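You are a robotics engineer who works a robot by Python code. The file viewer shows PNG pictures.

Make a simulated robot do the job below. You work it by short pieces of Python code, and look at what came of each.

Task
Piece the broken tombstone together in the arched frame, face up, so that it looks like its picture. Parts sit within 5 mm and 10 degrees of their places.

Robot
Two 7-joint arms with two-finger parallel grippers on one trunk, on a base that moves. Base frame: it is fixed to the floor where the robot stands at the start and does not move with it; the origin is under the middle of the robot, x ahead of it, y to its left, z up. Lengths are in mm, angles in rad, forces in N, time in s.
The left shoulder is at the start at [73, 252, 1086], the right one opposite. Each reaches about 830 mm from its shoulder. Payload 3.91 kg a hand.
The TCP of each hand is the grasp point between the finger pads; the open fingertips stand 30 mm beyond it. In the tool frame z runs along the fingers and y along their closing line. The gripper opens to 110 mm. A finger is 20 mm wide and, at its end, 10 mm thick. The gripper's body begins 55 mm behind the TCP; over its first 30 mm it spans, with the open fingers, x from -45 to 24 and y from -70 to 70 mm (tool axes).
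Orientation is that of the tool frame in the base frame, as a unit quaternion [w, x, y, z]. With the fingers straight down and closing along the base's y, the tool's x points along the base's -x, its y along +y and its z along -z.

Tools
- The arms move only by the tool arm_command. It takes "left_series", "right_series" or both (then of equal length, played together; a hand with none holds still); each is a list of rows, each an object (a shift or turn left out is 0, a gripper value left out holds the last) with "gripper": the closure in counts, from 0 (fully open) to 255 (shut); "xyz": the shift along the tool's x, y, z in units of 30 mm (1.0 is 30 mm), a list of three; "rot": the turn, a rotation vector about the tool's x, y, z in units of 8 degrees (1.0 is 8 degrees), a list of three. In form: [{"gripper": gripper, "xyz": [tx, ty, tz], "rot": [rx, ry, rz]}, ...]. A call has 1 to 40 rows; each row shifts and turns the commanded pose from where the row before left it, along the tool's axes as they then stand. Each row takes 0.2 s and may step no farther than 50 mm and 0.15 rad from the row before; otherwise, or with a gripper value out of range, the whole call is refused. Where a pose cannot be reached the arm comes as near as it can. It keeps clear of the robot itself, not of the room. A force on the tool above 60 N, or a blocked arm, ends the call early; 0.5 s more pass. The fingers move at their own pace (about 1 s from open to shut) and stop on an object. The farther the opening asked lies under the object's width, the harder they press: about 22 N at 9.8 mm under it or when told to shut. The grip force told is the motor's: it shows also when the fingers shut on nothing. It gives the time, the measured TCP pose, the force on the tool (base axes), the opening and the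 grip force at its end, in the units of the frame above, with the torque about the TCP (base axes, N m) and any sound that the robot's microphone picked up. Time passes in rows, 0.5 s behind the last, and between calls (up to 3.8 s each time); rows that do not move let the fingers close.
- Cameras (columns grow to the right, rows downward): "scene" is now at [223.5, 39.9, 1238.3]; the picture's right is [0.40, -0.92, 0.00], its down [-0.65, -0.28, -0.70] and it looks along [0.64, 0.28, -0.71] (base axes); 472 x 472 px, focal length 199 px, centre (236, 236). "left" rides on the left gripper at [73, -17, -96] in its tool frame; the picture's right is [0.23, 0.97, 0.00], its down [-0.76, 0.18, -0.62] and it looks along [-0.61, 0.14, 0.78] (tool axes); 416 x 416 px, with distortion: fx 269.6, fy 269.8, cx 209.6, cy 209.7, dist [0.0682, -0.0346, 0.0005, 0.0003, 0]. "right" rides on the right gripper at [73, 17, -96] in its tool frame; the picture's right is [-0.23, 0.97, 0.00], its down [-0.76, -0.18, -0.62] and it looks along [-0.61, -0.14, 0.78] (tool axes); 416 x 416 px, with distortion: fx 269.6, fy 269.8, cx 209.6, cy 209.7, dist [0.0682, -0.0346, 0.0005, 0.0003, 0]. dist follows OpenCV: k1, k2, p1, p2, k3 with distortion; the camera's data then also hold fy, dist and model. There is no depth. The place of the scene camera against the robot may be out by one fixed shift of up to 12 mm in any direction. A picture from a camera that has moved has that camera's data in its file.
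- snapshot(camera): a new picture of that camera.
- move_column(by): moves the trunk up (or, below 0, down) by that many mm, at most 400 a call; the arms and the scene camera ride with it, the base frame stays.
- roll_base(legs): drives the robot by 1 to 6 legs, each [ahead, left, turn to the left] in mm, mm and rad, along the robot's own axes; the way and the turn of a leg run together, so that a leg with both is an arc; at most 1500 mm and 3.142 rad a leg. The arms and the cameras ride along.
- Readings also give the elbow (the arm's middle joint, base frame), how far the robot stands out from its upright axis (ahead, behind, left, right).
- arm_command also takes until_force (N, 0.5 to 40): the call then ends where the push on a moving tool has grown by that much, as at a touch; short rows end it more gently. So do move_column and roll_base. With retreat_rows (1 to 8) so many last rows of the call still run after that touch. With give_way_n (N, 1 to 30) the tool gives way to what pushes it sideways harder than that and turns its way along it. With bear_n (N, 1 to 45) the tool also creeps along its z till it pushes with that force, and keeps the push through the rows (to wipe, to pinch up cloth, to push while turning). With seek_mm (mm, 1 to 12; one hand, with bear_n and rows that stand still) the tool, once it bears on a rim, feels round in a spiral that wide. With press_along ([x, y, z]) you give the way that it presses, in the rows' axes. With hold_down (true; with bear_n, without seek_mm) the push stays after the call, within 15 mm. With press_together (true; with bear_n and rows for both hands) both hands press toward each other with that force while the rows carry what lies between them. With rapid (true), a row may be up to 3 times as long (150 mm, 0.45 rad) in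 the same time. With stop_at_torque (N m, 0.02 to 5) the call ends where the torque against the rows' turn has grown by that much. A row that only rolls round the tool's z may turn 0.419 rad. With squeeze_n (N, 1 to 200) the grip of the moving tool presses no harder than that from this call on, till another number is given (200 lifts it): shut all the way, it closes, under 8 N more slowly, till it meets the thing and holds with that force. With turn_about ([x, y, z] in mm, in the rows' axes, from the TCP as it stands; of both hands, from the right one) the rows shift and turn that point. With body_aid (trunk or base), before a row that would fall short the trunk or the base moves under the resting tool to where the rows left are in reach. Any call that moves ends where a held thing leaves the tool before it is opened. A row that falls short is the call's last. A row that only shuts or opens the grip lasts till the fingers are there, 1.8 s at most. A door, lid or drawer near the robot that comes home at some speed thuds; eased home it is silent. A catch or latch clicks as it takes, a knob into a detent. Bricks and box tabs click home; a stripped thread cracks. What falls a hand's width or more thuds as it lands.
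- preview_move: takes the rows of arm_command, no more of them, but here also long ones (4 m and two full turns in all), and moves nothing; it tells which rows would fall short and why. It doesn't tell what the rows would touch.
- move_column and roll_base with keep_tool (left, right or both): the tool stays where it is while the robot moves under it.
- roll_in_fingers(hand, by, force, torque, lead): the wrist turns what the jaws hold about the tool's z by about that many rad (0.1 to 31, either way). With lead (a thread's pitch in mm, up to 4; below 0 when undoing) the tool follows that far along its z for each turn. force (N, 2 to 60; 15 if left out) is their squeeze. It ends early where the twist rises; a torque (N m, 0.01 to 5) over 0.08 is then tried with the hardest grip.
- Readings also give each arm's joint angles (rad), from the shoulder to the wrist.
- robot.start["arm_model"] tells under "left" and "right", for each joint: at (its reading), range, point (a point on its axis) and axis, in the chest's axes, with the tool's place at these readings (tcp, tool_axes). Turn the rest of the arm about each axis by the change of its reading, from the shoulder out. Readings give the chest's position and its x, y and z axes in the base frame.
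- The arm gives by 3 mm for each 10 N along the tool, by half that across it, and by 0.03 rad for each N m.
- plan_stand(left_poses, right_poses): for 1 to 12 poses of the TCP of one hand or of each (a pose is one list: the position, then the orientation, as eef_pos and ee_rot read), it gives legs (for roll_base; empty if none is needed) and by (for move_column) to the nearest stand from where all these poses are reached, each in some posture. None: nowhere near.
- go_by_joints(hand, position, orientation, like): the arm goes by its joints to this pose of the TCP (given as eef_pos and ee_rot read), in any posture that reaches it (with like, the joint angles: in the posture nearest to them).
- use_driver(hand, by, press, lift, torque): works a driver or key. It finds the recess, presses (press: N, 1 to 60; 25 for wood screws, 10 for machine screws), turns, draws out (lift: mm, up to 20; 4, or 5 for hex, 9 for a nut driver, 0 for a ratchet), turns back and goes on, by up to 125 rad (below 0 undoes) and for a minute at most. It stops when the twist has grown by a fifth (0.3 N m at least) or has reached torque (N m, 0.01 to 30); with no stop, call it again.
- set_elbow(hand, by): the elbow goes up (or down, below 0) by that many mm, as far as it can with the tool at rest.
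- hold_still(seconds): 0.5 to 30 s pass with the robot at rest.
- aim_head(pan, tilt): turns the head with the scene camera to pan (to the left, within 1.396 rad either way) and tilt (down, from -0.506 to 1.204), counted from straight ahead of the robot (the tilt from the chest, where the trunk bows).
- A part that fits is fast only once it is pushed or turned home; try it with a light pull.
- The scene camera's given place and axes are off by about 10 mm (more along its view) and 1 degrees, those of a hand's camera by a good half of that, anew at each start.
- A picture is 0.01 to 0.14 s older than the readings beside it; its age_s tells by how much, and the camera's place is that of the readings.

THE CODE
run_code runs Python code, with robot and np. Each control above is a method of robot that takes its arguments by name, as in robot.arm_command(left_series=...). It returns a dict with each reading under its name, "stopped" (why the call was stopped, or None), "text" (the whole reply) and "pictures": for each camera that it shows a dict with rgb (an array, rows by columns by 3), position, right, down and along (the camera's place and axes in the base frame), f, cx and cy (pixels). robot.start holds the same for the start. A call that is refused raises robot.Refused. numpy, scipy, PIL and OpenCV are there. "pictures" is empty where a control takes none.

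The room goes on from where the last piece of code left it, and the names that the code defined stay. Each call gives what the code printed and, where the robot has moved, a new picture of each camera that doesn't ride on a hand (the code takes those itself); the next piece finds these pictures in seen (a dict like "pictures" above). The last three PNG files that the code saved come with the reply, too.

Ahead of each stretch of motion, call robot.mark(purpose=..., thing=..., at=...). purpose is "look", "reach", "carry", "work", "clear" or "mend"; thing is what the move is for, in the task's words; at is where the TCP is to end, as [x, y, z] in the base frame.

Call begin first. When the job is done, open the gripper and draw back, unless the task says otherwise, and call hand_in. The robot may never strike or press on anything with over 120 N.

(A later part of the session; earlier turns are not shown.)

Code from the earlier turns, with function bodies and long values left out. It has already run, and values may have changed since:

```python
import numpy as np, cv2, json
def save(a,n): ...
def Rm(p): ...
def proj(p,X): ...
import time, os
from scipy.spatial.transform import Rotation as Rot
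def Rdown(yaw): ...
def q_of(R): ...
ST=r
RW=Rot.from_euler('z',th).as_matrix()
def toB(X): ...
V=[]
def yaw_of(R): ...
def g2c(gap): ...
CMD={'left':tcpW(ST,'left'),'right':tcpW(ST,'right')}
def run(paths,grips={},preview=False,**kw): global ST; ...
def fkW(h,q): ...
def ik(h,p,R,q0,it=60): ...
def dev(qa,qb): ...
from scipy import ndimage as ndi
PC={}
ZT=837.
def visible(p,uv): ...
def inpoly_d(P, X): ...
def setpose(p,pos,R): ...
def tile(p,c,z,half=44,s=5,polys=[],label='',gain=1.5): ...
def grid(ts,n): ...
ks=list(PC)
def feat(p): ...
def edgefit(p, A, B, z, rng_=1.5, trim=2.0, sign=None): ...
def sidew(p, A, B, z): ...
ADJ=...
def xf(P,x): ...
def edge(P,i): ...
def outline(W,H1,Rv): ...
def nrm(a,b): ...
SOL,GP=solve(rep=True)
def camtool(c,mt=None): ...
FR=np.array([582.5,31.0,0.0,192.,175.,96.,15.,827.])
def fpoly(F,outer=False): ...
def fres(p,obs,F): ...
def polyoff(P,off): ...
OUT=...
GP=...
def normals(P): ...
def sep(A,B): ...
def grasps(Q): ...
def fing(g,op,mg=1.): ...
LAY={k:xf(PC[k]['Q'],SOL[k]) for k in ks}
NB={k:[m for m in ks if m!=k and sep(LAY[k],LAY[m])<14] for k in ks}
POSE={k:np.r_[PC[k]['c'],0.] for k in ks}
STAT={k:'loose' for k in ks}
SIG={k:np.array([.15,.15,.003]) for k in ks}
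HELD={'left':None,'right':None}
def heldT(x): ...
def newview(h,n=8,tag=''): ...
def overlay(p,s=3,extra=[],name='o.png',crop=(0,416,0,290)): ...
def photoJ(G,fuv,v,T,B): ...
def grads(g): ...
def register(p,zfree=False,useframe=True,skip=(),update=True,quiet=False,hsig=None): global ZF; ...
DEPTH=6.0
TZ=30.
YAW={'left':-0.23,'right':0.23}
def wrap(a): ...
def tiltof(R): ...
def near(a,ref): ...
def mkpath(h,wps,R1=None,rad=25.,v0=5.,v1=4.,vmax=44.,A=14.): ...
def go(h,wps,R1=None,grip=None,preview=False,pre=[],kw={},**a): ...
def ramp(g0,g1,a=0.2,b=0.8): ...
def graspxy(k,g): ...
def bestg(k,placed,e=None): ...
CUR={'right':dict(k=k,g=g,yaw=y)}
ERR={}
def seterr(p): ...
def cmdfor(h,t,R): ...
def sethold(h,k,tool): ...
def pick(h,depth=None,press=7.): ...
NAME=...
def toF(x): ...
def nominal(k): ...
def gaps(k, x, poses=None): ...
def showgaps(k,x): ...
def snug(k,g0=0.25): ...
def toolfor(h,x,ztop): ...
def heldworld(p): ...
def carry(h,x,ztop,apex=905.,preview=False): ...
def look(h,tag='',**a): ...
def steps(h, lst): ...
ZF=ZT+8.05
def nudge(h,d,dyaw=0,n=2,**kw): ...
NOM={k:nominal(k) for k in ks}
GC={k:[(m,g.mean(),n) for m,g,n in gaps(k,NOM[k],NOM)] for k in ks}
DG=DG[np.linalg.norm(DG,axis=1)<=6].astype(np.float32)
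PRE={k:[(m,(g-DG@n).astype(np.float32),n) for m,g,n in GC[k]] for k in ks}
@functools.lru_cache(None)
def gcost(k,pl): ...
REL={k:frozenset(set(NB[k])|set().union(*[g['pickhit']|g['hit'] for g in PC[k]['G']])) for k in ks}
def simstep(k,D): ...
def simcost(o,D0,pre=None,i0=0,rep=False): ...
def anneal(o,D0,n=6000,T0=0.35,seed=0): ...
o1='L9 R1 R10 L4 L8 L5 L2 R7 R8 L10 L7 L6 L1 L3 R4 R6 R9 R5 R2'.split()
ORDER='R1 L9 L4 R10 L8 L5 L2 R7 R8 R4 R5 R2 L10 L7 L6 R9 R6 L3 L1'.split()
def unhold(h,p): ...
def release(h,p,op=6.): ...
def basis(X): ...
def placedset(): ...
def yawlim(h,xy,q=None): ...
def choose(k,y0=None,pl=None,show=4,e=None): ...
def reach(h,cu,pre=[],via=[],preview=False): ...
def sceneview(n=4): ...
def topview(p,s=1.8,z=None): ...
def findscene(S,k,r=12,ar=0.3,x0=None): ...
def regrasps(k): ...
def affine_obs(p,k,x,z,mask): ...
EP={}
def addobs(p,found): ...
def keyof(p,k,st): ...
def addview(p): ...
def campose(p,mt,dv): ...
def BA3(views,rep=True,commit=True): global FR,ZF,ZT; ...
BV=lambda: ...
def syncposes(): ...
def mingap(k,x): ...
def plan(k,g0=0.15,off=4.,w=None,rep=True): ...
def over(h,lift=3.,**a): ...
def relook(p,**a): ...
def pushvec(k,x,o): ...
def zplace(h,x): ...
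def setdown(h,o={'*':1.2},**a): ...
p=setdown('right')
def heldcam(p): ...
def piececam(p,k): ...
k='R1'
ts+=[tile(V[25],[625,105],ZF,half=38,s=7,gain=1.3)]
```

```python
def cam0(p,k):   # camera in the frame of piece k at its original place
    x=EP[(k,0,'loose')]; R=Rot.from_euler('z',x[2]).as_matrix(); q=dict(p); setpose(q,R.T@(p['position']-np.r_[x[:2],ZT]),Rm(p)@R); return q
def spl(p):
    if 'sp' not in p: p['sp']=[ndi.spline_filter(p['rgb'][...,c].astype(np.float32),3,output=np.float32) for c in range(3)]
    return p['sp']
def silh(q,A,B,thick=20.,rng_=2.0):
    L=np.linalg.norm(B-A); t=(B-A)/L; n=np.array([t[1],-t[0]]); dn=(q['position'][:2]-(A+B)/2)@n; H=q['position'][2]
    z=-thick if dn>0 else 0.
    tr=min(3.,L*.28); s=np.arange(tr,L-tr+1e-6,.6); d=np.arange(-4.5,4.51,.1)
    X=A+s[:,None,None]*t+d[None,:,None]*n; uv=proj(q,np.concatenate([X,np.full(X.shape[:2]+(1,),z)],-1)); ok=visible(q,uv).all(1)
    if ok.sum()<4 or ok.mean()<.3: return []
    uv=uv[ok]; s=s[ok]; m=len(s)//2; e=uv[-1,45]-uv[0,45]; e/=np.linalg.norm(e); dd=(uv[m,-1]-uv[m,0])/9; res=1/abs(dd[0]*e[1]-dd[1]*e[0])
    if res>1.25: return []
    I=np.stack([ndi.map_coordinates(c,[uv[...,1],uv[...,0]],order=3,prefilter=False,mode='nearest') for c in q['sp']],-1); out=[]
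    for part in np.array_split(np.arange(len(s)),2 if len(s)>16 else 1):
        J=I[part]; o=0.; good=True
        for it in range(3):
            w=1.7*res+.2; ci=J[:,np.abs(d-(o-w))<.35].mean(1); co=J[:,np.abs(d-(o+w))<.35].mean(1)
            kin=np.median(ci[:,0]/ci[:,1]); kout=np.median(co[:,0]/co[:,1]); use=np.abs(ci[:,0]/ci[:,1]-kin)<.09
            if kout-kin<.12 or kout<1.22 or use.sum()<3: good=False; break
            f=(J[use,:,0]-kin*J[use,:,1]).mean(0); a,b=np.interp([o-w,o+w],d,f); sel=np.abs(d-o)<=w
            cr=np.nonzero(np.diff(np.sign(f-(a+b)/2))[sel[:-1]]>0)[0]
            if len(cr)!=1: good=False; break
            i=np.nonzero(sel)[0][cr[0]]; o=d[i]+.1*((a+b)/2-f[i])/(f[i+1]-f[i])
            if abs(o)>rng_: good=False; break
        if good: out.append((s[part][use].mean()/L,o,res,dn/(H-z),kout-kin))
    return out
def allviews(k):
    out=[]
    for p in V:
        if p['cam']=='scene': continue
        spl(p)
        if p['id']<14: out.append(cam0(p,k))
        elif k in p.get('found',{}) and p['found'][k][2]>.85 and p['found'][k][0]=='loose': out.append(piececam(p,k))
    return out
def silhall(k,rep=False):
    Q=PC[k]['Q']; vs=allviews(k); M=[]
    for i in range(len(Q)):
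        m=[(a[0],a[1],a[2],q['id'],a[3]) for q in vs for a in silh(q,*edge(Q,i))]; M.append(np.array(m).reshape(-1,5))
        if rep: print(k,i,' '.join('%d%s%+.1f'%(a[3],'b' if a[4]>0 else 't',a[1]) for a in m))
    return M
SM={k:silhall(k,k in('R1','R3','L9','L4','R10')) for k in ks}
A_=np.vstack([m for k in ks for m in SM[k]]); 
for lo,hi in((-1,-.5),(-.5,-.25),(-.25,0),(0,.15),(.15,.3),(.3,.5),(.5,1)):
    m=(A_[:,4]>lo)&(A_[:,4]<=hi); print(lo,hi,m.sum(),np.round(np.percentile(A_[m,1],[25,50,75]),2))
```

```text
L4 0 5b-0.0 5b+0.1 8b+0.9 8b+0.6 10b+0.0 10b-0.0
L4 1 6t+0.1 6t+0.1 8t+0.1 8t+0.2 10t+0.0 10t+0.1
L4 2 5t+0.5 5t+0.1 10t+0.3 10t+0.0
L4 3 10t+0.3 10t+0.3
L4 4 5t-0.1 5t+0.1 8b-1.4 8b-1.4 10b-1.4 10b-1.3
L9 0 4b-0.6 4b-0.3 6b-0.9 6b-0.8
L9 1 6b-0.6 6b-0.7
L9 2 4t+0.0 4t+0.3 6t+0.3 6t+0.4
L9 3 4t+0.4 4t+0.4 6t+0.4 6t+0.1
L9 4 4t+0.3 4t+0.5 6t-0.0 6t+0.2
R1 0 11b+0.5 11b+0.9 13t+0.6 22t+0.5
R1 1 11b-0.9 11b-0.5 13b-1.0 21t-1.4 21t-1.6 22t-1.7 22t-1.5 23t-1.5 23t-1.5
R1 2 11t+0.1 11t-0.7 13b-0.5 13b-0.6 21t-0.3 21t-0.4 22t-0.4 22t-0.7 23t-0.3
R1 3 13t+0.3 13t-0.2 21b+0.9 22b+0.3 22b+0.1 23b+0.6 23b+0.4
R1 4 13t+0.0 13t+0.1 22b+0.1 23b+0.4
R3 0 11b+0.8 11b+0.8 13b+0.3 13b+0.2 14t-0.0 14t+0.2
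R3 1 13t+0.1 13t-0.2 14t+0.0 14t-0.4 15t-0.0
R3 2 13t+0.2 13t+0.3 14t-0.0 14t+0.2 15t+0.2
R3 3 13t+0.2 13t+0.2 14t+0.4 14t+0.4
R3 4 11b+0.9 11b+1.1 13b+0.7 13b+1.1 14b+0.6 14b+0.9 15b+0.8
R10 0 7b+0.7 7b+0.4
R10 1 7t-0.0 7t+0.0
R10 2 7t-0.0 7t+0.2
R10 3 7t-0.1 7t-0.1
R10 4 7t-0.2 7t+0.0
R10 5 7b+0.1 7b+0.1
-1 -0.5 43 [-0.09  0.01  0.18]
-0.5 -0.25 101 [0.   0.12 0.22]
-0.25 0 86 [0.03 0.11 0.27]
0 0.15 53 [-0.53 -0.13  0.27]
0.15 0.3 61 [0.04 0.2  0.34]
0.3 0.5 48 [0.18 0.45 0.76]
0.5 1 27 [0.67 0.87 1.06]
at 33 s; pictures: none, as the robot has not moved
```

```python
TH=21.3
def prism(Q,t,R,h=None): return np.vstack([np.c_[Q,np.zeros(len(Q))],np.c_[Q,np.full(len(Q),-TH)]])@R.T+t
def borderline(k,i):
    A,B=edge(PC[k]['Q'],i); L=np.linalg.norm(B-A); t=(B-A)/L; n=nrm(A,B); out=[]
    if L<13: return out
    for q in allviews(k):
        for lo,hi in((.22,.5),(.5,.78)):
            s=np.linspace(lo,hi,14)*L; d=np.arange(-11,-4.5,.1); X=A+s[:,None,None]*t+d[None,:,None]*n
            if inpoly_d(PC[k]['Q'],X[:,30]).min()<1.5: continue
            uv=proj(q,np.concatenate([X,np.zeros(X.shape[:2]+(1,))],-1))
            if not visible(q,uv).all(): continue
            dd=np.linalg.norm(uv[0,-1]-uv[0,0])/6.4
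            if dd<1: continue
            I=np.median(ndi.map_coordinates(q['sp'][1],[uv[...,1],uv[...,0]],order=3,prefilter=False),0); w=np.maximum(0,(I.min()+.45*(I.max()-I.min()))-I); out.append(((lo+hi)/2,(w@d)/w.sum(),q['id']))
    return out
def measure(k):
    Q=PC[k]['Q']; vs=allviews(k); M=[]
    for i in range(len(Q)):
        m=[]; A,B=edge(Q,i); L=np.linalg.norm(B-A)
        for q in vs:
            for a in silh(q,A,B,TH): m.append((a[0],a[1],(0.2*a[2]+.03 if a[3]<-.03 else 0.5 if a[3]<.12 else 0.3),q['id'],0))
            q['ft']=feat(V[q['id']]); e=edgefit(q,A,B,0,1.2); sw=sidew(q,A,B,0)
            if e is not None and e['res']<1.1 and sw>3.5*e['res']:
                for s,o in zip(e['s'],e['o']): m.append((s/L,o,.3*e['res']/max(e['S'],.2),q['id'],1))
        if any(a==k and b==i for a,b,c in OUT) and BL is not None:
            for s,o,v in borderline(k,i): m.append((s,o+BL,.15,v,2))
        M.append(np.array(m).reshape(-1,5))
    return M
def joint(ME,rep=True):
    idx={};n=64
    for k in ks: idx[k]=n; n+=2*len(PC[k]['Q'])
    def ends(k,x3,off):
        Q=xf(PC[k]['Q'],x3); N=normals(Q); off=off.reshape(-1,2); return Q+N*off[:,:1],np.roll(Q,-1,0)+N*off[:,1:]
    x=np.r_[np.concatenate([SOL[k] for k in ks]),GP,np.zeros(n-64)]; ix={k:np.r_[3*m:3*m+3,idx[k]:idx[k]+2*len(PC[k]['Q'])] for m,k in enumerate(ks)}
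    for it in range(8):
        H=np.eye(n)*1e-6; b=np.zeros(n); bad=[]
        def add(f,ii,nm,c=2.):
            v=x[ii]; r=f(v); J=np.stack([(f(v+np.eye(len(v))[j]*1e-6)-r)/1e-6 for j in range(len(v))],1); w=1/(1+(r/c)**2) if c and it>1 else 1/np.sqrt(1+(r/c)**2) if c else np.ones(len(r))
            H[np.ix_(ii,ii)]+=J.T@(J*w[:,None]); b[ii]-=J.T@(r*w)
            if np.abs(r).max()>3.2: bad.append((nm,np.round(r[np.abs(r)>3.2],1).tolist()))
        for k in ks:
            add(lambda v:v/.8,ix[k][3:],(k,'prior'))
            for i,m in enumerate(ME[k]):
                if len(m): add(lambda v:(v[0]+(v[1]-v[0])*m[:,0]-m[:,1])/m[:,2],ix[k][3+2*i:5+2*i],(k,i,len(m)))
        for k,i,m,j in ADJ:
            nk=len(ix[k])
            def f(v):
                E=ends(k,v[1:4],v[4:1+nk]); F=ends(m,v[1+nk:4+nk],v[4+nk:]); a,b_,c,d=E[0][i],E[1][i],F[0][j],F[1][j]; nn=nrm(a,b_)
                return np.array([((d-a)@nn-v[0])/.12,((c-a)@nn-v[0])/.12,((a+b_-c-d)@[-nn[1],nn[0]]/2)/2.5])
            add(f,np.r_[60,ix[k],ix[m]],(k,i,m,j),0)
        for k,i,o in OUT:
            def f(v): A,B=edge(outline(*v[:3]),o); E=ends(k,v[3:6],v[6:]); return np.array([E[0][i]-A,E[1][i]-A])@nrm(A,B)/.12
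            add(f,np.r_[61:64,ix[k]],(k,i,'out'),0)
        add(lambda v:np.array([(v[1]-v[0]/2)/.2]),np.array([61,63]),'R',0)
        x=x+np.linalg.solve(H,b)
    print('g,W,H1,R',np.round(x[60:64],2),np.round(np.sqrt(np.diag(np.linalg.inv(H)))[60:64],2)); print(bad); big=[]
    for m,k in enumerate(ks):
        SOL[k]=x[3*m:3*m+3].copy(); off=x[ix[k][3:]].reshape(-1,2); big+=[(k,i,np.round(o,1).tolist()) for i,o in enumerate(off) if np.abs(o).max()>.5]
        PC[k]['Q']=polyoff(PC[k]['Q'],off)
    print('changed',big); return x[60:64]
bl={(k,i):np.median([a[1] for a in b]) for k,i,o in OUT for b in [borderline(k,i)] if b}; print({k:round(float(v),2) for k,v in bl.items()})
BL=-np.median(list(bl.values()))+0.1; print(BL)
for it in range(3):
    ME={k:measure(k) for k in ks}; GP=joint(ME)
```

```text
{('R3', 4): -7.44, ('L9', 0): -7.97, ('L4', 4): -7.97, ('L4', 0): -7.68, ('L5', 1): -7.96, ('L10', 2): -7.37, ('R3', 3): -7.42, ('R1', 0): -6.63, ('L2', 0): -7.89, ('R6', 2): -7.82, ('R6', 3): -7.69, ('R6', 4): -7.59, ('R2', 2): -7.81, ('R2', 3): -7.84, ('R2', 4): -7.97, ('R5', 2): -7.92, ('R5', 3): -7.8, ('R5', 4): -7.71, ('R4', 1): -7.65, ('R4', 2): -7.72, ('R4', 3): -7.78}
7.875046539320304
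g,W,H1,R [  0.27 188.46 173.33  94.25] [0.25 0.66 0.91 0.38]
[(('R5', 3, 16), [-3.7])]
changed [('L3', 4, [0.5, -0.2]), ('L9', 1, [-0.6, -0.6]), ('R1', 0, [0.5, 1.8]), ('R1', 1, [-1.8, -1.3]), ('R1', 2, [-0.1, -0.7]), ('R3', 3, [0.2, 0.6]), ('R3', 4, [0.1, 0.7]), ('R6', 6, [-0.1, 1.3]), ('R7', 2, [0.1, 0.6]), ('R9', 1, [0.6, -0.1])]
g,W,H1,R [  0.2  188.29 173.1   94.16] [0.25 0.66 0.91 0.38]
[(('L10', 3, 3), [6.5]), (('R5', 3, 16), [-3.9])]
changed []
g,W,H1,R [  0.21 188.31 173.15  94.17] [0.25 0.66 0.91 0.38]
[(('L10', 3, 3), [6.5]), (('R5', 3, 16), [-3.9])]
changed []
at 33 s; pictures: none, as the robot has not moved
```

```python
def nominal(k):
    x=SOL[k].copy(); x[0]+=(FR[4]+FR[5]-GP[2]-GP[3])/2; return toF(x)
def refresh():
    global GC,PRE,REL
    for k in ks: NOM[k]=nominal(k); LAY[k]=xf(PC[k]['Q'],SOL[k])
    for k in ks:
        if STAT[k]!='loose': continue
        PC[k]['G']=grasps(PC[k]['Q']); regrasps(k)
        for g in PC[k]['G']:
            fl=[xf(f,SOL[k]) for f in fing(g,2.5)]; g['hit']={m for m in NB[k] if min(sep(f,LAY[m]) for f in fl)<0}
    GC={k:[(m,g.mean(),n) for m,g,n in gaps(k,NOM[k],NOM)] for k in ks}
    PRE={k:[(m,(g-DG@n).astype(np.float32),n) for m,g,n in GC[k]] for k in ks}
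    REL={k:frozenset(set(NB[k])|set().union(*[g['pickhit']|g['hit'] for g in PC[k]['G']])) for k in ks}; gcost.cache_clear()
refresh(); p=relook(V[25]); showgaps('R3',POSE['R3'])
CG=0.12; DMAX=3.2
D0={'R3':POSE['R3'][:2]-NOM['R3'][:2],'R1':heldworld(p)[0][:2]-NOM['R1'][:2]}
for o in (o1,ORDER): simcost([k for k in o if k!='R1'],D0,rep=True)
for s,o in enumerate([o1,ORDER]): simcost(anneal([k for k in o if k!='R1'],D0,4000,seed=s),D0,rep=True)
```

```text
view 25 cam d [ 0.92 -0.25 -0.22] [-1.4  1.2 -0.8] sd [0.21 0.15 0.23] frame n 4 0.8 
  L7 0.99 (-0.03 -0.07 -0.03); L9 0.81 (0.01 -0.08 -0.03); HELD R1 ncc0.98 z 24.71 tilt [0.49 0.4 ] d [-0.03  0.01 -0.  ] dth 0.02; R3 0.98 (-0.07 0.07 -0.02)
  tool [657.62 101.86 864.67] -cmd [ 2.78 -2.14  0.95] [-0.8 -2.6  6.3]
  piece at [651.11 104.23] top 840.00 tilt [0.19 0.12]
  gaps R1 R3(0.04 -0.09) F13(0.32 -0.42) | off nominal [-1.6  1.6] -0.66 deg
  gaps R3 F14(0.39 -0.03) F13(-0.23 -0.49) | off nominal [-1.4  1.9] -0.40 deg
L9(e0 tau3.6 d-1.4,2.0) R10(e2 tau1.8 d-1.0,1.5 DROP) L4(e1 tau2.1 d-1.5,-1.4) L8(e4 tau2.6 d-2.7,-0.2 DROP) L5(e1 tau2.4 d-1.5,-1.4 DROP) L2(e0 tau3.6 d-1.6,1.4) R7(e1 tau2.1 d-0.9,0.9 DROP) R8(e0 tau1.3 d-2.7,-0.3 DROP) L10(e3 tau3.4 d-1.5,-1.4 DROP) L7(e2 tau4.4 d-1.8,1.2) L6(e2 tau3.7 d-0.9,0.9 DROP) L1(e0 tau2.9 d-1.6,0.6 DROP) L3(e0 tau2.5 d-3.2,-0.4 DROP) R4(e0 tau2.2 d-2.0,1.6 DROP) R6(e6 tau2.8 d-1.5,-1.5) R9(e1 tau2.0 d-2.4,-1.4 DROP) R5(e1 tau2.3 d-0.4,3.0 DROP) R2(e0 tau1.7 d-0.3,-0.2 DROP) => 10.50
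L9(e0 tau3.6 d-1.4,2.0) L4(e1 tau2.1 d-1.5,-1.4) R10(e2 tau1.8 d-1.0,1.5 DROP) L8(e4 tau2.6 d-2.7,-0.2 DROP) L5(e1 tau2.4 d-1.5,-1.4 DROP) L2(e0 tau3.6 d-1.6,1.4) R7(e1 tau2.1 d-0.9,0.9 DROP) R8(e0 tau1.3 d-2.7,-0.3 DROP) R4(e0 tau5.0 d0.8,1.2) R5(e1 tau2.7 d0.9,1.2 DROP) R2(e0 tau2.5 d1.4,1.2) L10(e3 tau3.4 d-1.5,-1.4 DROP) L7(e4 tau3.0 d0.8,1.4 DROP) L6(e2 tau3.7 d-0.6,1.8 DROP) R9(e1 tau1.7 d0.9,1.4 DROP) R6(e5 tau1.5 d2.4,0.0 DROP) L3(e0 tau2.5 d1.2,-2.4 DROP) L1(e0 tau2.2 d-0.6,-1.2 DROP) => 10.20
L9(e0 tau3.6 d-1.4,2.0) R10(e2 tau1.8 d-1.0,1.5 DROP) L2(e0 tau3.6 d-1.6,1.4) L4(e1 tau2.1 d-1.5,-1.4) L8(e4 tau2.6 d-2.7,-0.2 DROP) L5(e1 tau2.4 d-1.5,-1.4 DROP) R7(e1 tau2.1 d-0.9,0.9 DROP) R4(e0 tau5.0 d0.8,1.2) L7(e4 tau3.0 d0.8,1.4 DROP) L10(e3 tau3.4 d-1.5,-1.4 DROP) L6(e2 tau3.7 d-0.6,1.8 DROP) L1(e0 tau4.3 d0.0,1.4 DROP) L3(e0 tau2.4 d-3.0,-0.9 DROP) R6(e6 tau2.7 d-1.5,-1.5) R8(e0 tau1.3 d-1.0,-0.3 DROP) R5(e1 tau2.7 d0.9,1.2 DROP) R2(e0 tau1.6 d1.4,-0.4) R9(e1 tau1.3 d0.2,-0.2 DROP) => 9.78
R6(e5 tau5.0 d0.8,-1.2) L9(e0 tau3.6 d-1.4,2.0) L10(e3 tau3.3 d0.8,-1.4 DROP) L2(e0 tau3.6 d-1.6,1.4) L7(e2 tau4.4 d-1.8,1.2) L3(e0 tau3.9 d0.6,-1.4 DROP) R4(e0 tau2.2 d-2.0,1.6 DROP) R10(e2 tau1.8 d-1.0,1.5 DROP) R2(e0 tau2.1 d0.9,-1.2) R7(e1 tau2.1 d-0.9,0.9 DROP) L6(e2 tau3.7 d-0.9,0.9 DROP) L1(e0 tau1.7 d1.2,-0.9 DROP) R5(e1 tau1.9 d0.3,2.1 DROP) R8(e0 tau3.4 d1.0,0.4 DROP) R9(e1 tau1.3 d0.3,0.6 DROP) L8(e4 tau3.3 d0.6,1.5 DROP) L4(e1 tau1.6 d-1.5,0.4) L5(e1 tau1.2 d-0.3,-0.3 DROP) => 9.91
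at 33 s; pictures: none, as the robot has not moved
```

```python
ORDER='L9 L4 R10 L8 L5 L2 R7 R8 L10 L7 L6 L1 L3 R4 R6 R9 R5 R2'.split()
def before(k): return placedset()|{m for m in ks if STAT[m]=='held'}|set(ORDER[:ORDER.index(k)])
def checkscene(show=False):
    S=sceneview(2); bad=[]
    for k in ks:
        if STAT[k]!='loose': continue
        x,ncc=findscene(S,k,r=2,ar=0)
        if ncc<0.6 or np.linalg.norm(x[:2]-POSE[k][:2])>4: bad.append((k,round(ncc,2)))
    print('scene check, unsure:',bad)
    if show: save(topview(S,1.5),'s.png')
    return S,[b[0] for b in bad]
def letgo(h,p,nxt=None,wait=None,op=7.,opt=0):
    k=HELD[h][0]; pre=[g2c(ST[h+'_finger_gap']+op)]; unhold(h,p)
    if wait is not None:
        robot.mark(purpose="clear",thing=NAME[k],at=toB(wait[:3])); p0=CMD[h][0]
        return go(h,[[*p0[:2],max(905,wait[2]-20),YAW[h]],wait],pre=pre,grip=pre[0],rad=[(22,35)])
    robot.mark(purpose="clear",thing=NAME[k],at=toB(CMD[h][0]+[0,0,30])); run({h:[CMD[h]]},{h:pre})
    q=look(h,'released '+k); addview(q); showgaps(k,POSE[k])
    cu=choose(nxt,pl=before(nxt),show=3)[opt]; return reach(h,cu)
letgo('right',p,'R10')
p=look('right','hover R10'); addview(p); overlay(p,s=2); checkscene();
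```

```text
right t 34.1 tcp [656.3 102.3 865.5] err [ 1.4 -1.7  1.8] roterr [-0.11 -0.03  0.53] F [-0.1, -1.0, -0.2] gap 51.5 0.0 q [2.07, 0.026, -1.627, 1.564, -1.597, 1.518, 1.529]
["right joints allow a turn about the tool's z of: [1.396, -4.538]"]
view 26 cam d [ 1.18 -0.73 -0.27] [-0.9  1.2 -0.7] sd [0.2  0.15 0.19] frame n 4 0.8 
  L7 0.99 (-0.02 -0.00 0.00); L9 0.80 (0.02 -0.08 -0.03); R1 0.98 (-0.02 -0.16 0.45); R3 0.98 (-0.10 0.01 -0.04)
  tool [657.37 101.89 864.57] -cmd [ 2.53 -2.12  0.86] [-1.3 -3.7  7.5]
  gaps R1 R3(-0.14 0.06) F13(0.25 -0.03) | off nominal [-1.6  1.4] -0.21 deg
   R10 e 2 w53 b-3 m7 al0 yaw -165 -> -231 DROP cost 0.55
   R10 e 0 w52 b4 m8 al0 yaw -126 -> -192 DROP cost 0.62
   R10 e 2 w53 b-3 m7 al0 yaw 15 -> -51 DROP cost 0.80
right t 37.2 tcp [ 565.2 -286.6  875.3] err [ 0.4 -2.2 -0.7] roterr [ 0.11 -0.    0.13] F [-0.3, -0.6, -1.0] gap 63.3 0.1 q [2.026, 1.332, -1.576, 2.393, -1.642, 1.529, 0.799]
["right joints allow a turn about the tool's z of: [2.094, -3.665]"]
view 27 cam d [0.9  0.48 0.48] [-0.6  0.7  0.2] sd [0.23 0.25 0.28] frame n 0  
  R10 0.99 (-0.08 -0.04 -0.01)
  tool [ 566.5  -285.33  875.32] -cmd [ 1.78 -0.97 -0.68] [ 0.6 -2.1  3. ]
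scene check, unsure: [('R10', np.float64(0.35))]
at 37 s; pictures: scene, o.png
```

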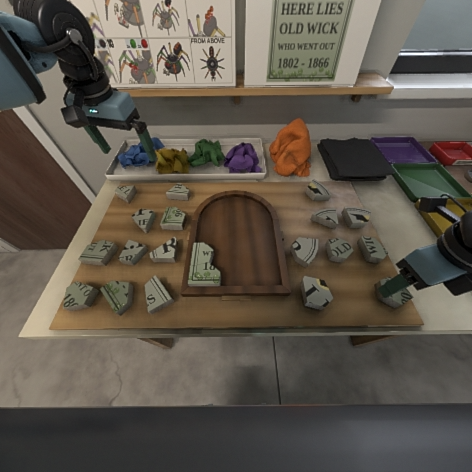

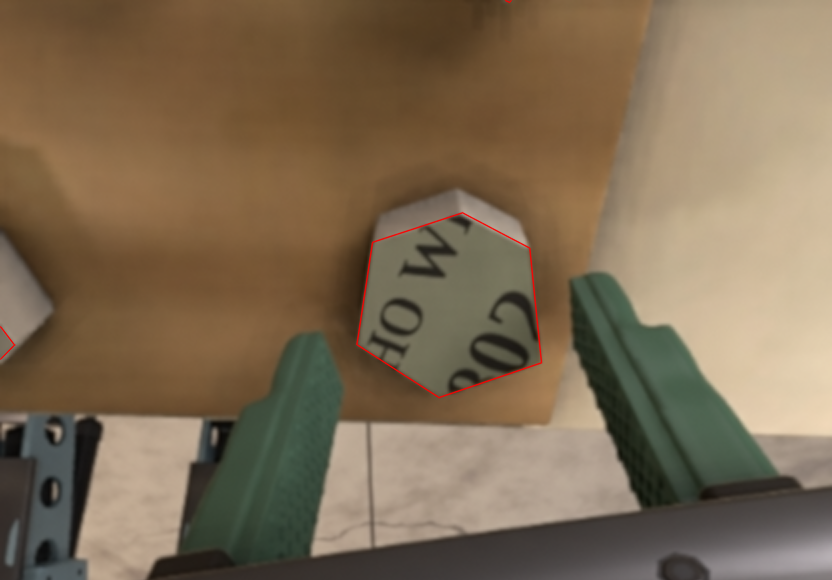

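```python
o=choose('L9'); cu=o[0]; c,_=graspxy('L9',cu['g']); print(c)
q0=np.array(ST['left_joint angles'])
def devfull(qa,qb):
    P=[fkW('left',qa+(qb-qa)*s) for s in np.linspace(0,1,21)]; X=np.array([p[0] for p in P]); E=np.array([p[2][3] for p in P])
    return dev(qa,qb),round(np.linalg.norm(np.diff(X,axis=0),axis=1).sum()),np.round(X.max(0)),np.round(X.min(0)),round(E[:,1].max())
for tgt in [(*c,960),(*c,1000),(560,330,980),(540,380,980)]:
  for q1,q3 in ((1.7,-.9),(2.1,-1.5),(2.5,-2.)):
    q,e=ik('left',tgt,Rdown(cu['yaw']),[q1,1.2,q3,2.3,-1.5,1.7,-1.5])
    if e<1e-3: print(np.round(tgt),np.round(q,2),np.round(fkW('left',q)[2][3]),devfull(q0,q))
```

```text
L9 e 0 w48 b-4 m7 al0 yaw 44 -> 90  cost 0.13
   L9 e 1 w67 b-14 m5 al0 yaw -39 -> 7 DROP cost 1.32
   L9 e 1 w67 b-14 m5 al0 yaw 141 -> 187 DROP cost 1.50
   L9 e 4 w65 b4 m0 al8 yaw -48 -> -2 DROP cost 2.12
[572.72303886 264.0393855 ]
[573. 264. 960.] [ 1.8   0.97 -0.99  2.38 -1.45  1.92 -0.99] [ 491.  541. 1041.] ((325, 937, 20), 817, array([ 866.,  585., 1080.]), array([573., 264., 937.]), 615)
[573. 264. 960.] [ 2.19  1.05 -1.43  2.38 -1.38  1.69 -1.03] [ 477.  555. 1108.] ((341, 943, 22), 848, array([ 866.,  596., 1095.]), array([573., 264., 943.]), 615)
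[573. 264. 960.] [ 2.56  1.03 -1.84  2.38 -1.32  1.49 -1.07] [ 465.  553. 1166.] ((356, 944, 24), 893, array([ 866.,  611., 1106.]), array([573., 264., 944.]), 615)
[ 573.  264. 1000.] [ 1.89  0.94 -0.94  2.34 -1.33  1.99 -0.96] [ 502.  535. 1060.] ((319, 969, 18), 806, array([ 866.,  579., 1093.]), array([573., 264., 969.]), 615)
[ 573.  264. 1000.] [ 2.27  1.03 -1.37  2.34 -1.27  1.75 -1.02] [ 479.  551. 1126.] ((333, 970, 21), 835, array([ 866.,  589., 1107.]), array([573., 264., 970.]), 615)
[ 573.  264. 1000.] [ 2.64  1.03 -1.79  2.34 -1.21  1.56 -1.09] [ 459.  551. 1183.] ((347, 970, 23), 879, array([ 866.,  604., 1118.]), array([573., 264., 970.]), 615)
[560 330 980] [ 1.79  1.21 -0.9   2.39 -1.36  1.91 -1.19] [ 423.  585. 1063.] ((269, 970, 21), 726, array([ 866.,  568., 1100.]), array([560., 280., 970.]), 615)
[560 330 980] [ 2.23  1.28 -1.39  2.39 -1.32  1.75 -1.23] [ 409.  592. 1109.] ((293, 970, 24), 785, array([ 866.,  590., 1118.]), array([560., 280., 970.]), 615)
[560 330 980] [ 2.64  1.27 -1.84  2.39 -1.29  1.63 -1.27] [ 398.  591. 1145.] ((315, 969, 26), 848, array([ 866.,  613., 1130.]), array([560., 280., 969.]), 616)
[540 380 980] [ 1.73  1.45 -0.85  2.41 -1.34  1.83 -1.39] [ 353.  609. 1083.] ((233, 970, 23), 675, array([ 866.,  557., 1111.]), array([540., 280., 970.]), 615)
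[540 380 980] [ 2.23  1.47 -1.38  2.41 -1.32  1.77 -1.41] [ 346.  610. 1101.] ((266, 970, 27), 763, array([ 866.,  592., 1132.]), array([540., 280., 970.]), 616)
[540 380 980] [ 2.69  1.47 -1.86  2.41 -1.31  1.73 -1.42] [ 342.  610. 1115.] ((292, 970, 29), 846, array([ 866.,  621., 1150.]), array([540., 280., 970.]), 616)
at 37 s; pictures: none, as the robot has not moved
```

```python
tgt=np.r_[c,960]; q,e=ik('left',tgt,Rdown(cu['yaw']),[2.1,1.2,-1.4,2.3,-1.5,1.7,-1.5]); QL=q
robot.mark(purpose="reach",thing=NAME['L9'],at=toB([*c,ZT-DEPTH+TZ]))
try:
    r=robot.go_by_joints(hand='left',position=toB(tgt),orientation=q_of(RW@Rdown(cu['yaw'])),like=q.tolist()); ST=r; print(r['text'])
except robot.Refused as ex:
    print('refused',ex)
    for mid in [(560,340,975),(560,380,975),(530,380,975),(600,350,975)]:
        qm,e=ik('left',mid,Rdown(0.4),[0.1,2.15,0.6,2.33,-1.0,1.2,-1.7]); print(mid,np.round(qm,2),e,devfull(qm,q))
```

```text
clock: 44.0
left_eef_pos: [470.3, 421.6, 959.0]
left_ee_rot: [-0.003, -0.508, 0.861, 0.0]
left_wrist_force: [0.4, 0.8, 0.5]
left_wrist_torque: [0.01, 0.02, 0.04]
left_finger_gap: 110.2
left_grasp_force: 0.0
left_joint angles: [2.072, 1.037, -1.304, 2.375, -1.401, 1.747, -1.016]
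left_elbow: [296.9, 668.7, 1089.9]
right_eef_pos: [624.8, -108.0, 875.1]
right_ee_rot: [0.0, 0.962, 0.274, 0.0]
right_wrist_force: [-1.4, -0.2, 0.5]
right_wrist_torque: [-0.01, 0.02, 0.01]
right_finger_gap: 63.3
right_grasp_force: 0.0
right_joint angles: [2.091, 1.332, -1.644, 2.393, -1.637, 1.515, 0.801]
right_elbow: [530.0, -401.8, 1084.1]
trunk travel left (down, up): [-351.0, 163.0]
robot x, y, heading: [191.9, 90.5, 0.3]
stands out: [457.0, 306.0, 592.0, 634.0]
chest position: [246.3, 107.0, 1098.4]
chest axes: [[0.8243, 0.2488, -0.5086], [-0.289, 0.9573, 0.0001], [0.4869, 0.1469, 0.861]]
head pan, tilt: [-0.002, 0.929]
at 44 s; pictures: scene
```

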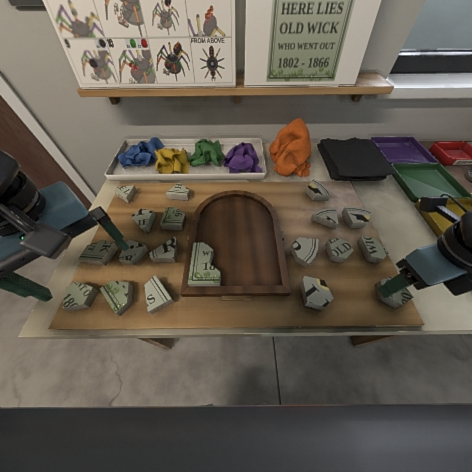

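```python
CMD['left']=(tgt.copy(),Rdown(cu['yaw'])); YAW['left']=cu['yaw']; CUR['left']=cu; h='left'
go(h,[[*c,876,cu['yaw']]],grip=ramp(110,cu['g']['w']+10,0,.7))
p=look(h,'hover L9'); addview(p); overlay(p,s=2,name='a.png')
assert p['found']['L9'][2]>.85
p=pick(h); addview(p); overlay(p,s=2);
```

```text
left t 45.3 tcp [571.9 264.5 876.5] err [-0.9  0.4  0.5] roterr [ 0.03 -0.11  0.19] F [0.4, -0.4, -0.2] gap 58.4 0.0 q [1.934, 1.058, -1.447, 2.407, -1.653, 1.614, -1.025]
["left joints allow a turn about the tool's z of: [1.92, -4.014]"]
view 28 cam d [ 0.41 -1.2   0.24] [0.5 1.1 0.4] sd [0.21 0.2  0.18] frame n 0  
  L7 0.99 (-0.07 0.22 -0.00); L8 0.97 (0.07 -0.12 -0.04); L9 0.98 (0.03 0.14 -0.07); L10 0.99 (-0.06 -0.14 -0.09)
  tool [572.61 263.08 876.23] -cmd [-0.11 -0.96  0.23] [-1.6 -3.   1.7]
left t 46.5 tcp [572.5 265.8 856.7] err [-0.4  0.7  1.2] roterr [-0.06  0.19 -0.16] F [0.0, -0.1, 0.8] gap 46.8 12.6 q [1.888, 1.061, -1.471, 2.393, -1.707, 1.587, -1.049]
["left joints allow a turn about the tool's z of: [1.92, -4.014]"]
view 29 cam d [ 0.38 -1.2  -0.36] [1.1 0.3 0.1] sd [0.21 0.22 0.2 ] frame n 0  
  L9 0.98 (-0.18 0.40 0.01); L10 0.98 (-0.03 0.10 -0.07)
  tool [573.05 265.06 856.05] -cmd [ 0.19 -0.08  0.54] [-3.3  2.6 -4.9]
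held [ 2.592  5.518 -0.762 24.335  0.003 -0.005] depth 5.7 w 48.1
at 47 s; pictures: scene, a.png, o.png
```

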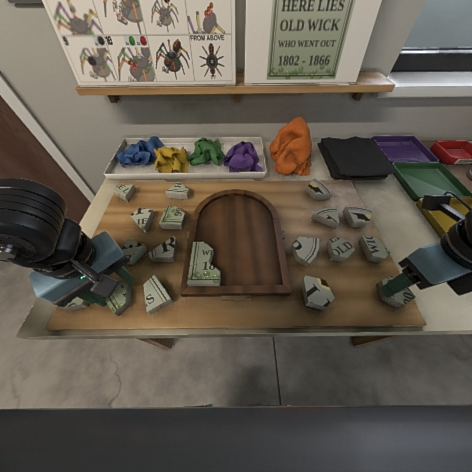

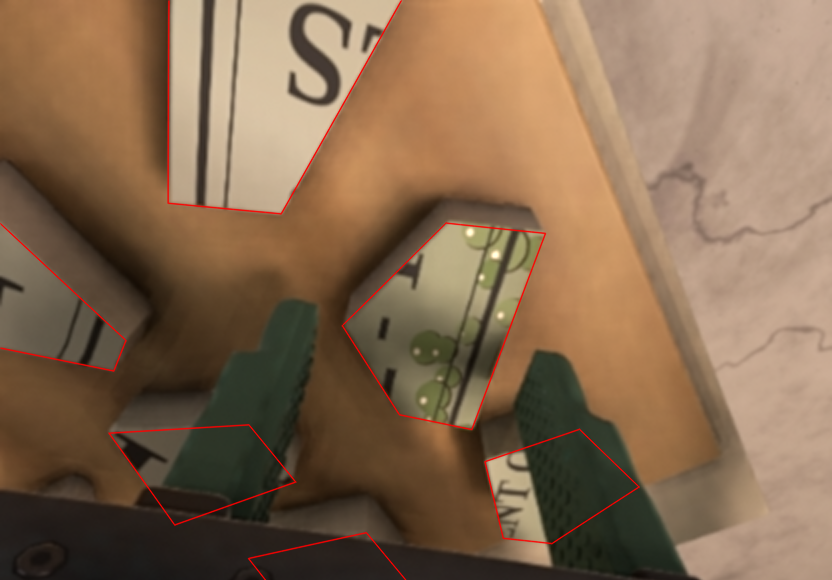

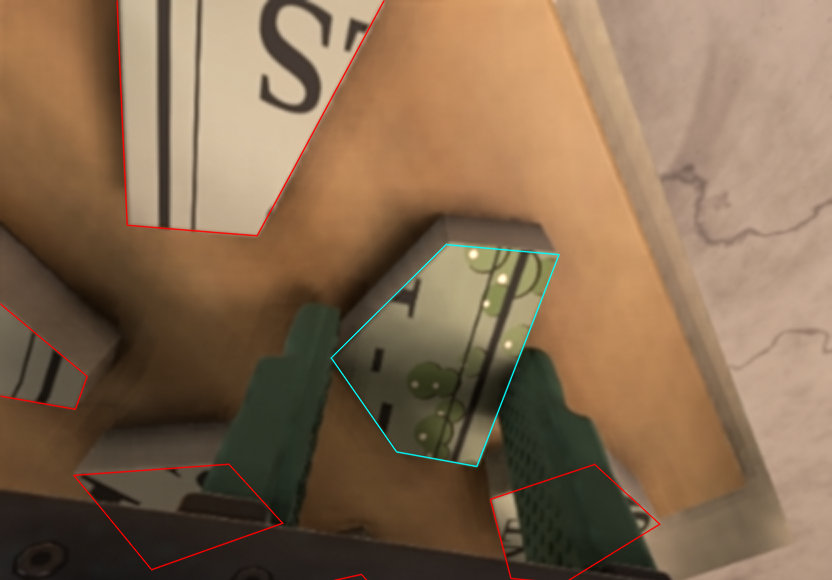

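```python
def refine(h=None,shapes=True):
    global GP
    BA3(BV(),rep=False); syncposes(); new=[]
    if h and HELD[h]:
        k=HELD[h][0]; p=[q for q in V if q['tag']=='grip '+k][-1]; key=(k,p['id'],'loose')
        if key in EP: POSE[k]=EP[key].copy()
        STAT[k]='loose'; sethold(h,k,p['tool']); new=[k]
    if shapes:
        for k in set(new)|{m for p in V[-3:] for m,(st,x,c) in p.get('found',{}).items() if st=='loose'}: ME[k]=None
        for k in ks: ME[k]=measure(k)
        GP=joint(ME)
    refresh()
def carry(h,x,ztop,apex=908.,preview=False):
    k=HELD[h][0]; t,R=toolfor(h,x,ztop); p0=CMD[h][0]; y0=YAW[h]; y1=y0+wrap(yaw_of(R)-y0)
    if not preview: robot.mark(purpose="carry",thing=NAME[k],at=toB(toolfor(h,x,ZF)[0]))
    apex=max(apex,t[2]+22); t=t-0.6*ERR[h][0]*[1,1,0]-[0,0,.3]
    return go(h,[[*p0[:2],apex,y0],[*t[:2],apex,y1],[*t,y1]],R,rad=[(28,40),(40,12)],preview=preview)
def over(h,lift=3.,**a):
    k=HELD[h][0]; xt,xo=plan(k,**a); carry(h,xo,ZF+TH+lift); p=look(h,'over '+k); addview(p); return p
t=time.time(); refine('left'); print(time.time()-t)
p=over('left'); overlay(p,s=2);
```

```text
mounts [ -0.8  -0.5  -4.2 -15.8  -3.8  -7.6  -0.6  -6.5   1.    0.3   7.1   6.8   3.4  -1.7]
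FR [581.082  29.357  -0.003 191.508 175.019  95.635  15.365 827.862] [0.17 0.16 0.   0.21 0.3  0.26 0.03 0.28] ZT [831.96   8.26] [0.26 0.26]
g,W,H1,R [  0.47 189.08 174.05  94.55] [0.23 0.58 0.86 0.35]
[(('L10', 3, 7), [6.5]), (('R5', 3, 16), [-4.0])]
changed []
30.47821593284607
plan L9 offset [ 2.7 -2.9] clearance 2.95
  gaps L9 R3(0.15 0.30) F14(0.23 0.20) | off nominal [-0.8  1.6] -0.04 deg
left t 48.9 tcp [607.4  26.6 886.3] err [-0.6 -2.4 -2.2] roterr [0.27 0.23 0.09] F [1.0, 0.3, -1.4] gap 46.8 12.6 q [1.997, 0.251, -1.485, 1.941, -1.642, 1.663, 0.101]
["left joints allow a turn about the tool's z of: [2.967, -2.967]"]
view 30 cam d [0.67 0.28 0.81] [-2.   1.8 -0.7] sd [0.27 0.33 0.42] frame n 4 2.8 
  HELD L9 ncc0.98 z 24.26 tilt [ 0.1  -0.26] d [-0.04  0.   -0.01] dth -0.00; R3 0.97 (0.11 0.02 0.07)
  tool [607.65  26.9  887.7 ] -cmd [-0.32 -2.14 -0.77] [5.1 3.1 1.6]
  piece at [602.02  24.26] top 863.47 tilt [0.27 0.26]
  gaps L9 R3(4.94 5.08) F14(2.43 2.51) | off nominal [ 1.4 -3.2] 0.05 deg
at 49 s; pictures: scene, o.png
```

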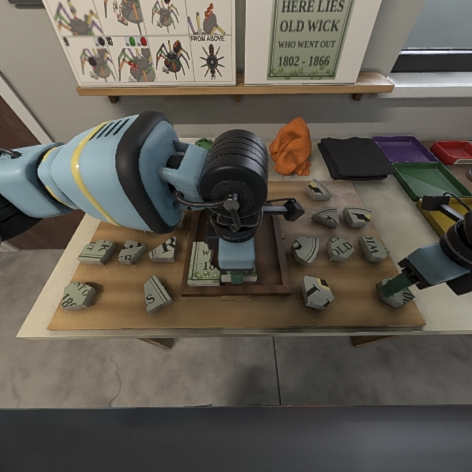

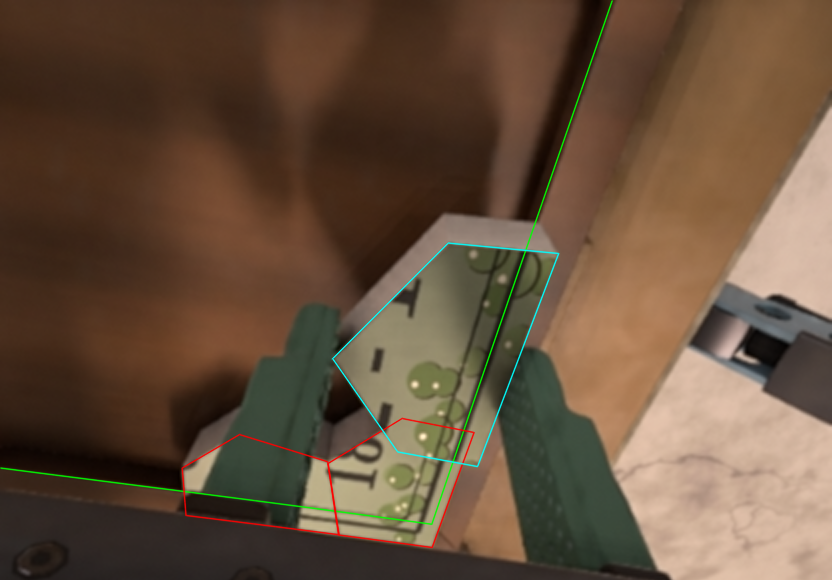

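```python
def fdiag(p):
    r=fres(p,p['FO'],FR).reshape(-1,2); print(p['id'],[(o[1],o[2],np.round(a*o[4],2).tolist()) for o,a in zip(p['FO'],r)])
fdiag(p)
def ftile(p,c,half=40,s=7): return tile(p,c,FR[7],half=half,s=s,polys=[(fpoly(FR),(0,255,0)),(fpoly(FR,1),(0,255,255))],gain=2.2,label=str(p['id']))
save(grid([ftile(p,[590,-15]),ftile(V[16],[590,0]),ftile(V[7],[590,-40])],3),'a.png')
```

```text
30 [(0, 13, [-0.4, -0.4]), (0, 14, [0.7, 0.7]), (1, 14, [0.25, 0.55]), (1, 14, [0.9, 0.9])]
at 49 s; pictures: a.png
```

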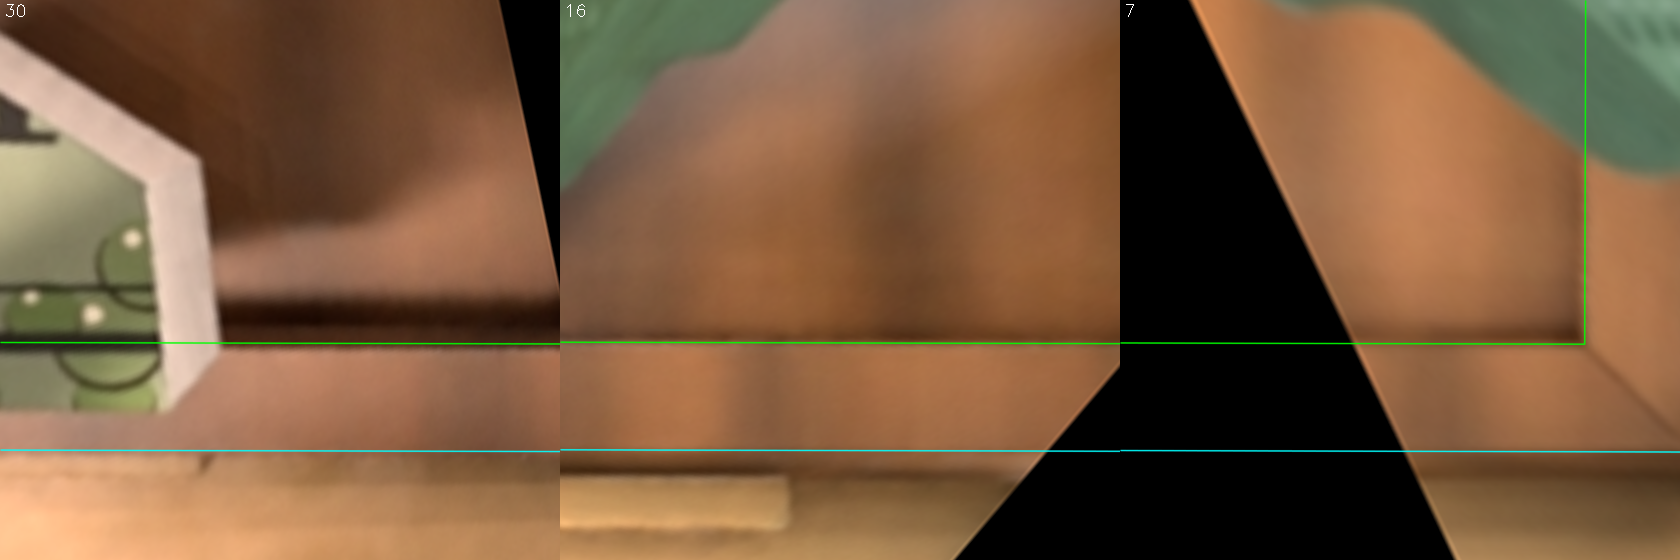

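```python
def loosen(s=.45):
    for k in ks:
        if STAT[k]=='placed': SIG[k]=np.maximum(SIG[k],[s,s,.008])
def look(h,tag='',**a):
    loosen(); p=register(newview(h,tag=tag),**a); seterr(p)
    if HELD[h]:
        x,z,tl=heldworld(p); print('  piece at',np.round(x[:2],2),'top %.2f'%z,'tilt',np.round(tl,2)); showgaps(HELD[h][0],x)
    return p
loosen(); p=relook(p); fdiag(p); showgaps('R3',POSE['R3']); 
for key in [q for q in EP if q[1]==p['id']]: del EP[key]
addview(p)
p=setdown('left'); overlay(p,s=2); showgaps('R3',POSE['R3']);
```

```text
view 30 cam d [1.12 0.31 0.78] [-2.2  2.2 -1.1] sd [0.26 0.37 0.41] frame n 4 0.8 
  HELD L9 ncc0.98 z 24.26 tilt [ 0.06 -0.25] d [ 0. -0. -0.] dth 0.00; R3 0.97 (0.47 0.04 0.10)
  tool [608.12  26.95 887.68] -cmd [ 0.15 -2.1  -0.79] [5.4 2.6 2. ]
  piece at [602.5   24.31] top 863.45 tilt [0.27 0.28]
  gaps L9 R3(4.94 5.05) F14(2.90 3.01) | off nominal [ 1.9 -3.2] 0.08 deg
30 [(0, 13, [-0.26, -0.17]), (0, 14, [0.22, 0.11]), (1, 14, [-0.24, 0.05]), (1, 14, [0.32, 0.31])]
  gaps R3 R1(-0.53 -0.64) F14(0.60 0.32) F13(-0.11 -0.30) | off nominal [-0.6  1.4] -0.27 deg
plan L9 offset [ 2.7 -2.9] clearance 2.91
  gaps L9 R3(0.16 0.23) F14(0.17 0.15) | off nominal [-0.9  1.7] -0.03 deg
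push [-1.2  1.2] over [] z 840.4
left t 50.5 tcp [604.2  33.5 866.2] err [ 0.  -1.5  1. ] roterr [-0.29 -0.1  -0.06] F [2.2, -4.5, 1.3] gap 46.8 12.3 q [1.96, 0.283, -1.513, 1.977, -1.7, 1.627, 0.103]
["left joints allow a turn about the tool's z of: [2.967, -2.967]"]
view 31 cam d [ 1.59 -0.15 -0.5 ] [-0.3  2.3 -0.2] sd [0.24 0.39 0.38] frame n 2 0.8 
  HELD L9 ncc0.98 z 24.26 tilt [ 0.05 -0.25] d [-0.   -0.01 -0.  ] dth -0.00; R3 0.98 (0.26 0.12 0.02)
  tool [605.2   33.34 866.4 ] -cmd [ 1.06 -1.68  1.25] [-6.2 -4.4  1.3]
  piece at [599.88  30.32] top 842.15 tilt [-0.67 -0.39]
  gaps L9 R3(-0.83 -0.78) F14(0.35 0.27) | off nominal [-0.7  2.8] -0.08 deg
  force W [ 0.8 -4.9  1.3]
  gaps R3 R1(-0.81 -0.91) F14(0.85 0.59) F13(-0.24 -0.41) | off nominal [-0.3  1.5] -0.25 deg
at 50 s; pictures: scene, o.png
```

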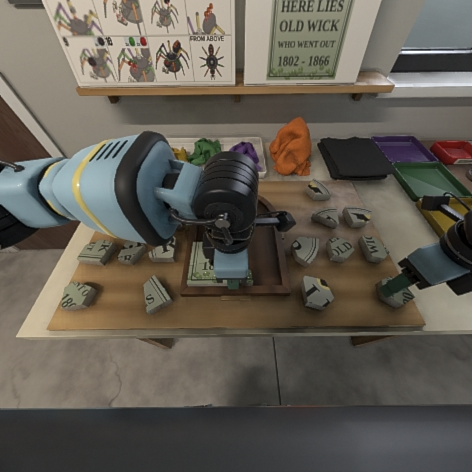

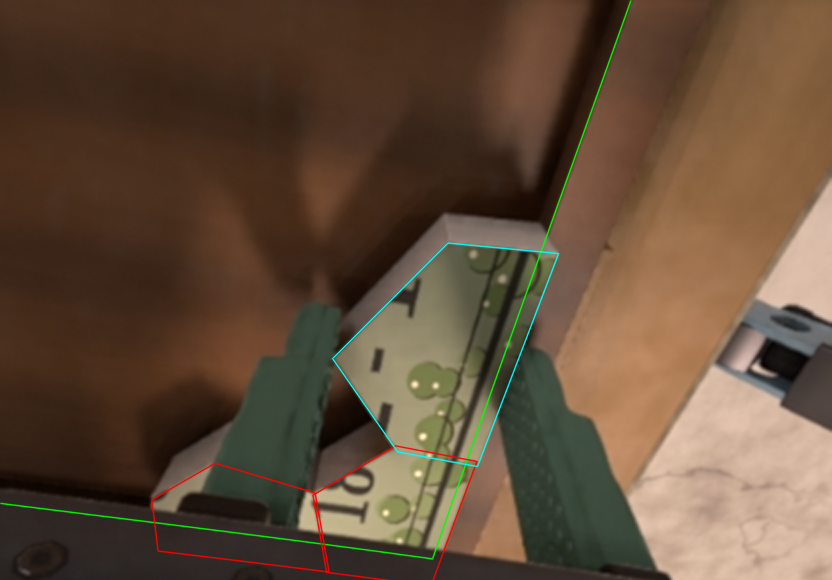

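```python
letgo('left',p,'L4'); overlay(V[-1],s=2,name='a.png')
p=look('left','hover L4'); addview(p); overlay(p,s=2);
```

```text
left t 51.4 tcp [604.4  33.4 865.4] err [ 0.3 -1.6  0.2] roterr [-0.45 -0.08  0.04] F [-0.3, -1.4, -1.2] gap 53.8 0.0 q [1.958, 0.284, -1.513, 1.979, -1.702, 1.627, 0.103]
["left joints allow a turn about the tool's z of: [2.967, -2.967]"]
view 32 cam d [1.85 0.17 0.33] [-0.5  2.6  0.9] sd [0.29 0.34 0.23] frame n 2 5.0 
  L9 0.99 (0.01 -0.74 -0.02); R3 0.99 (-0.45 0.09 0.00)
  tool [604.84  34.06 866.75] -cmd [ 0.7  -0.96  1.6 ] [-6.5 -2.6  2.2]
  gaps L9 R3(-0.02 0.02) F14(0.37 0.28) | off nominal [-0.7  2.1] -0.09 deg
   L4 e 4 w56 b-0 m9 al0 yaw -5 -> 90  cost -0.07
   L4 e 1 w56 b0 m9 al0 yaw -7 -> 88  cost -0.07
   L4 e 2 w64 b4 m7 al0 yaw 47 -> 142  cost 0.11
left t 55.0 tcp [767.3 186.3 876.5] err [ 0.7 -0.5  0.5] roterr [-0.18  0.27 -0.13] F [-0.3, 0.8, 0.0] gap 65.7 0.1 q [1.993, 0.565, -1.464, 1.59, -1.662, 1.616, -2.218]
["left joints allow a turn about the tool's z of: [0.698, -5.236]"]
view 33 cam d [ 0.45  0.69 -0.03] [ 0.2  1.  -0.2] sd [0.2  0.21 0.18] frame n 3 0.6 
  L2 0.90 (-0.18 0.03 0.01); L3 0.99 (0.04 0.01 0.08); L4 0.99 (0.10 -0.19 0.05)
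  tool [767.06 187.03 876.72] -cmd [0.39 0.19 0.72] [-4.9  3.4 -2.6]
at 55 s; pictures: scene, a.png, o.png
```

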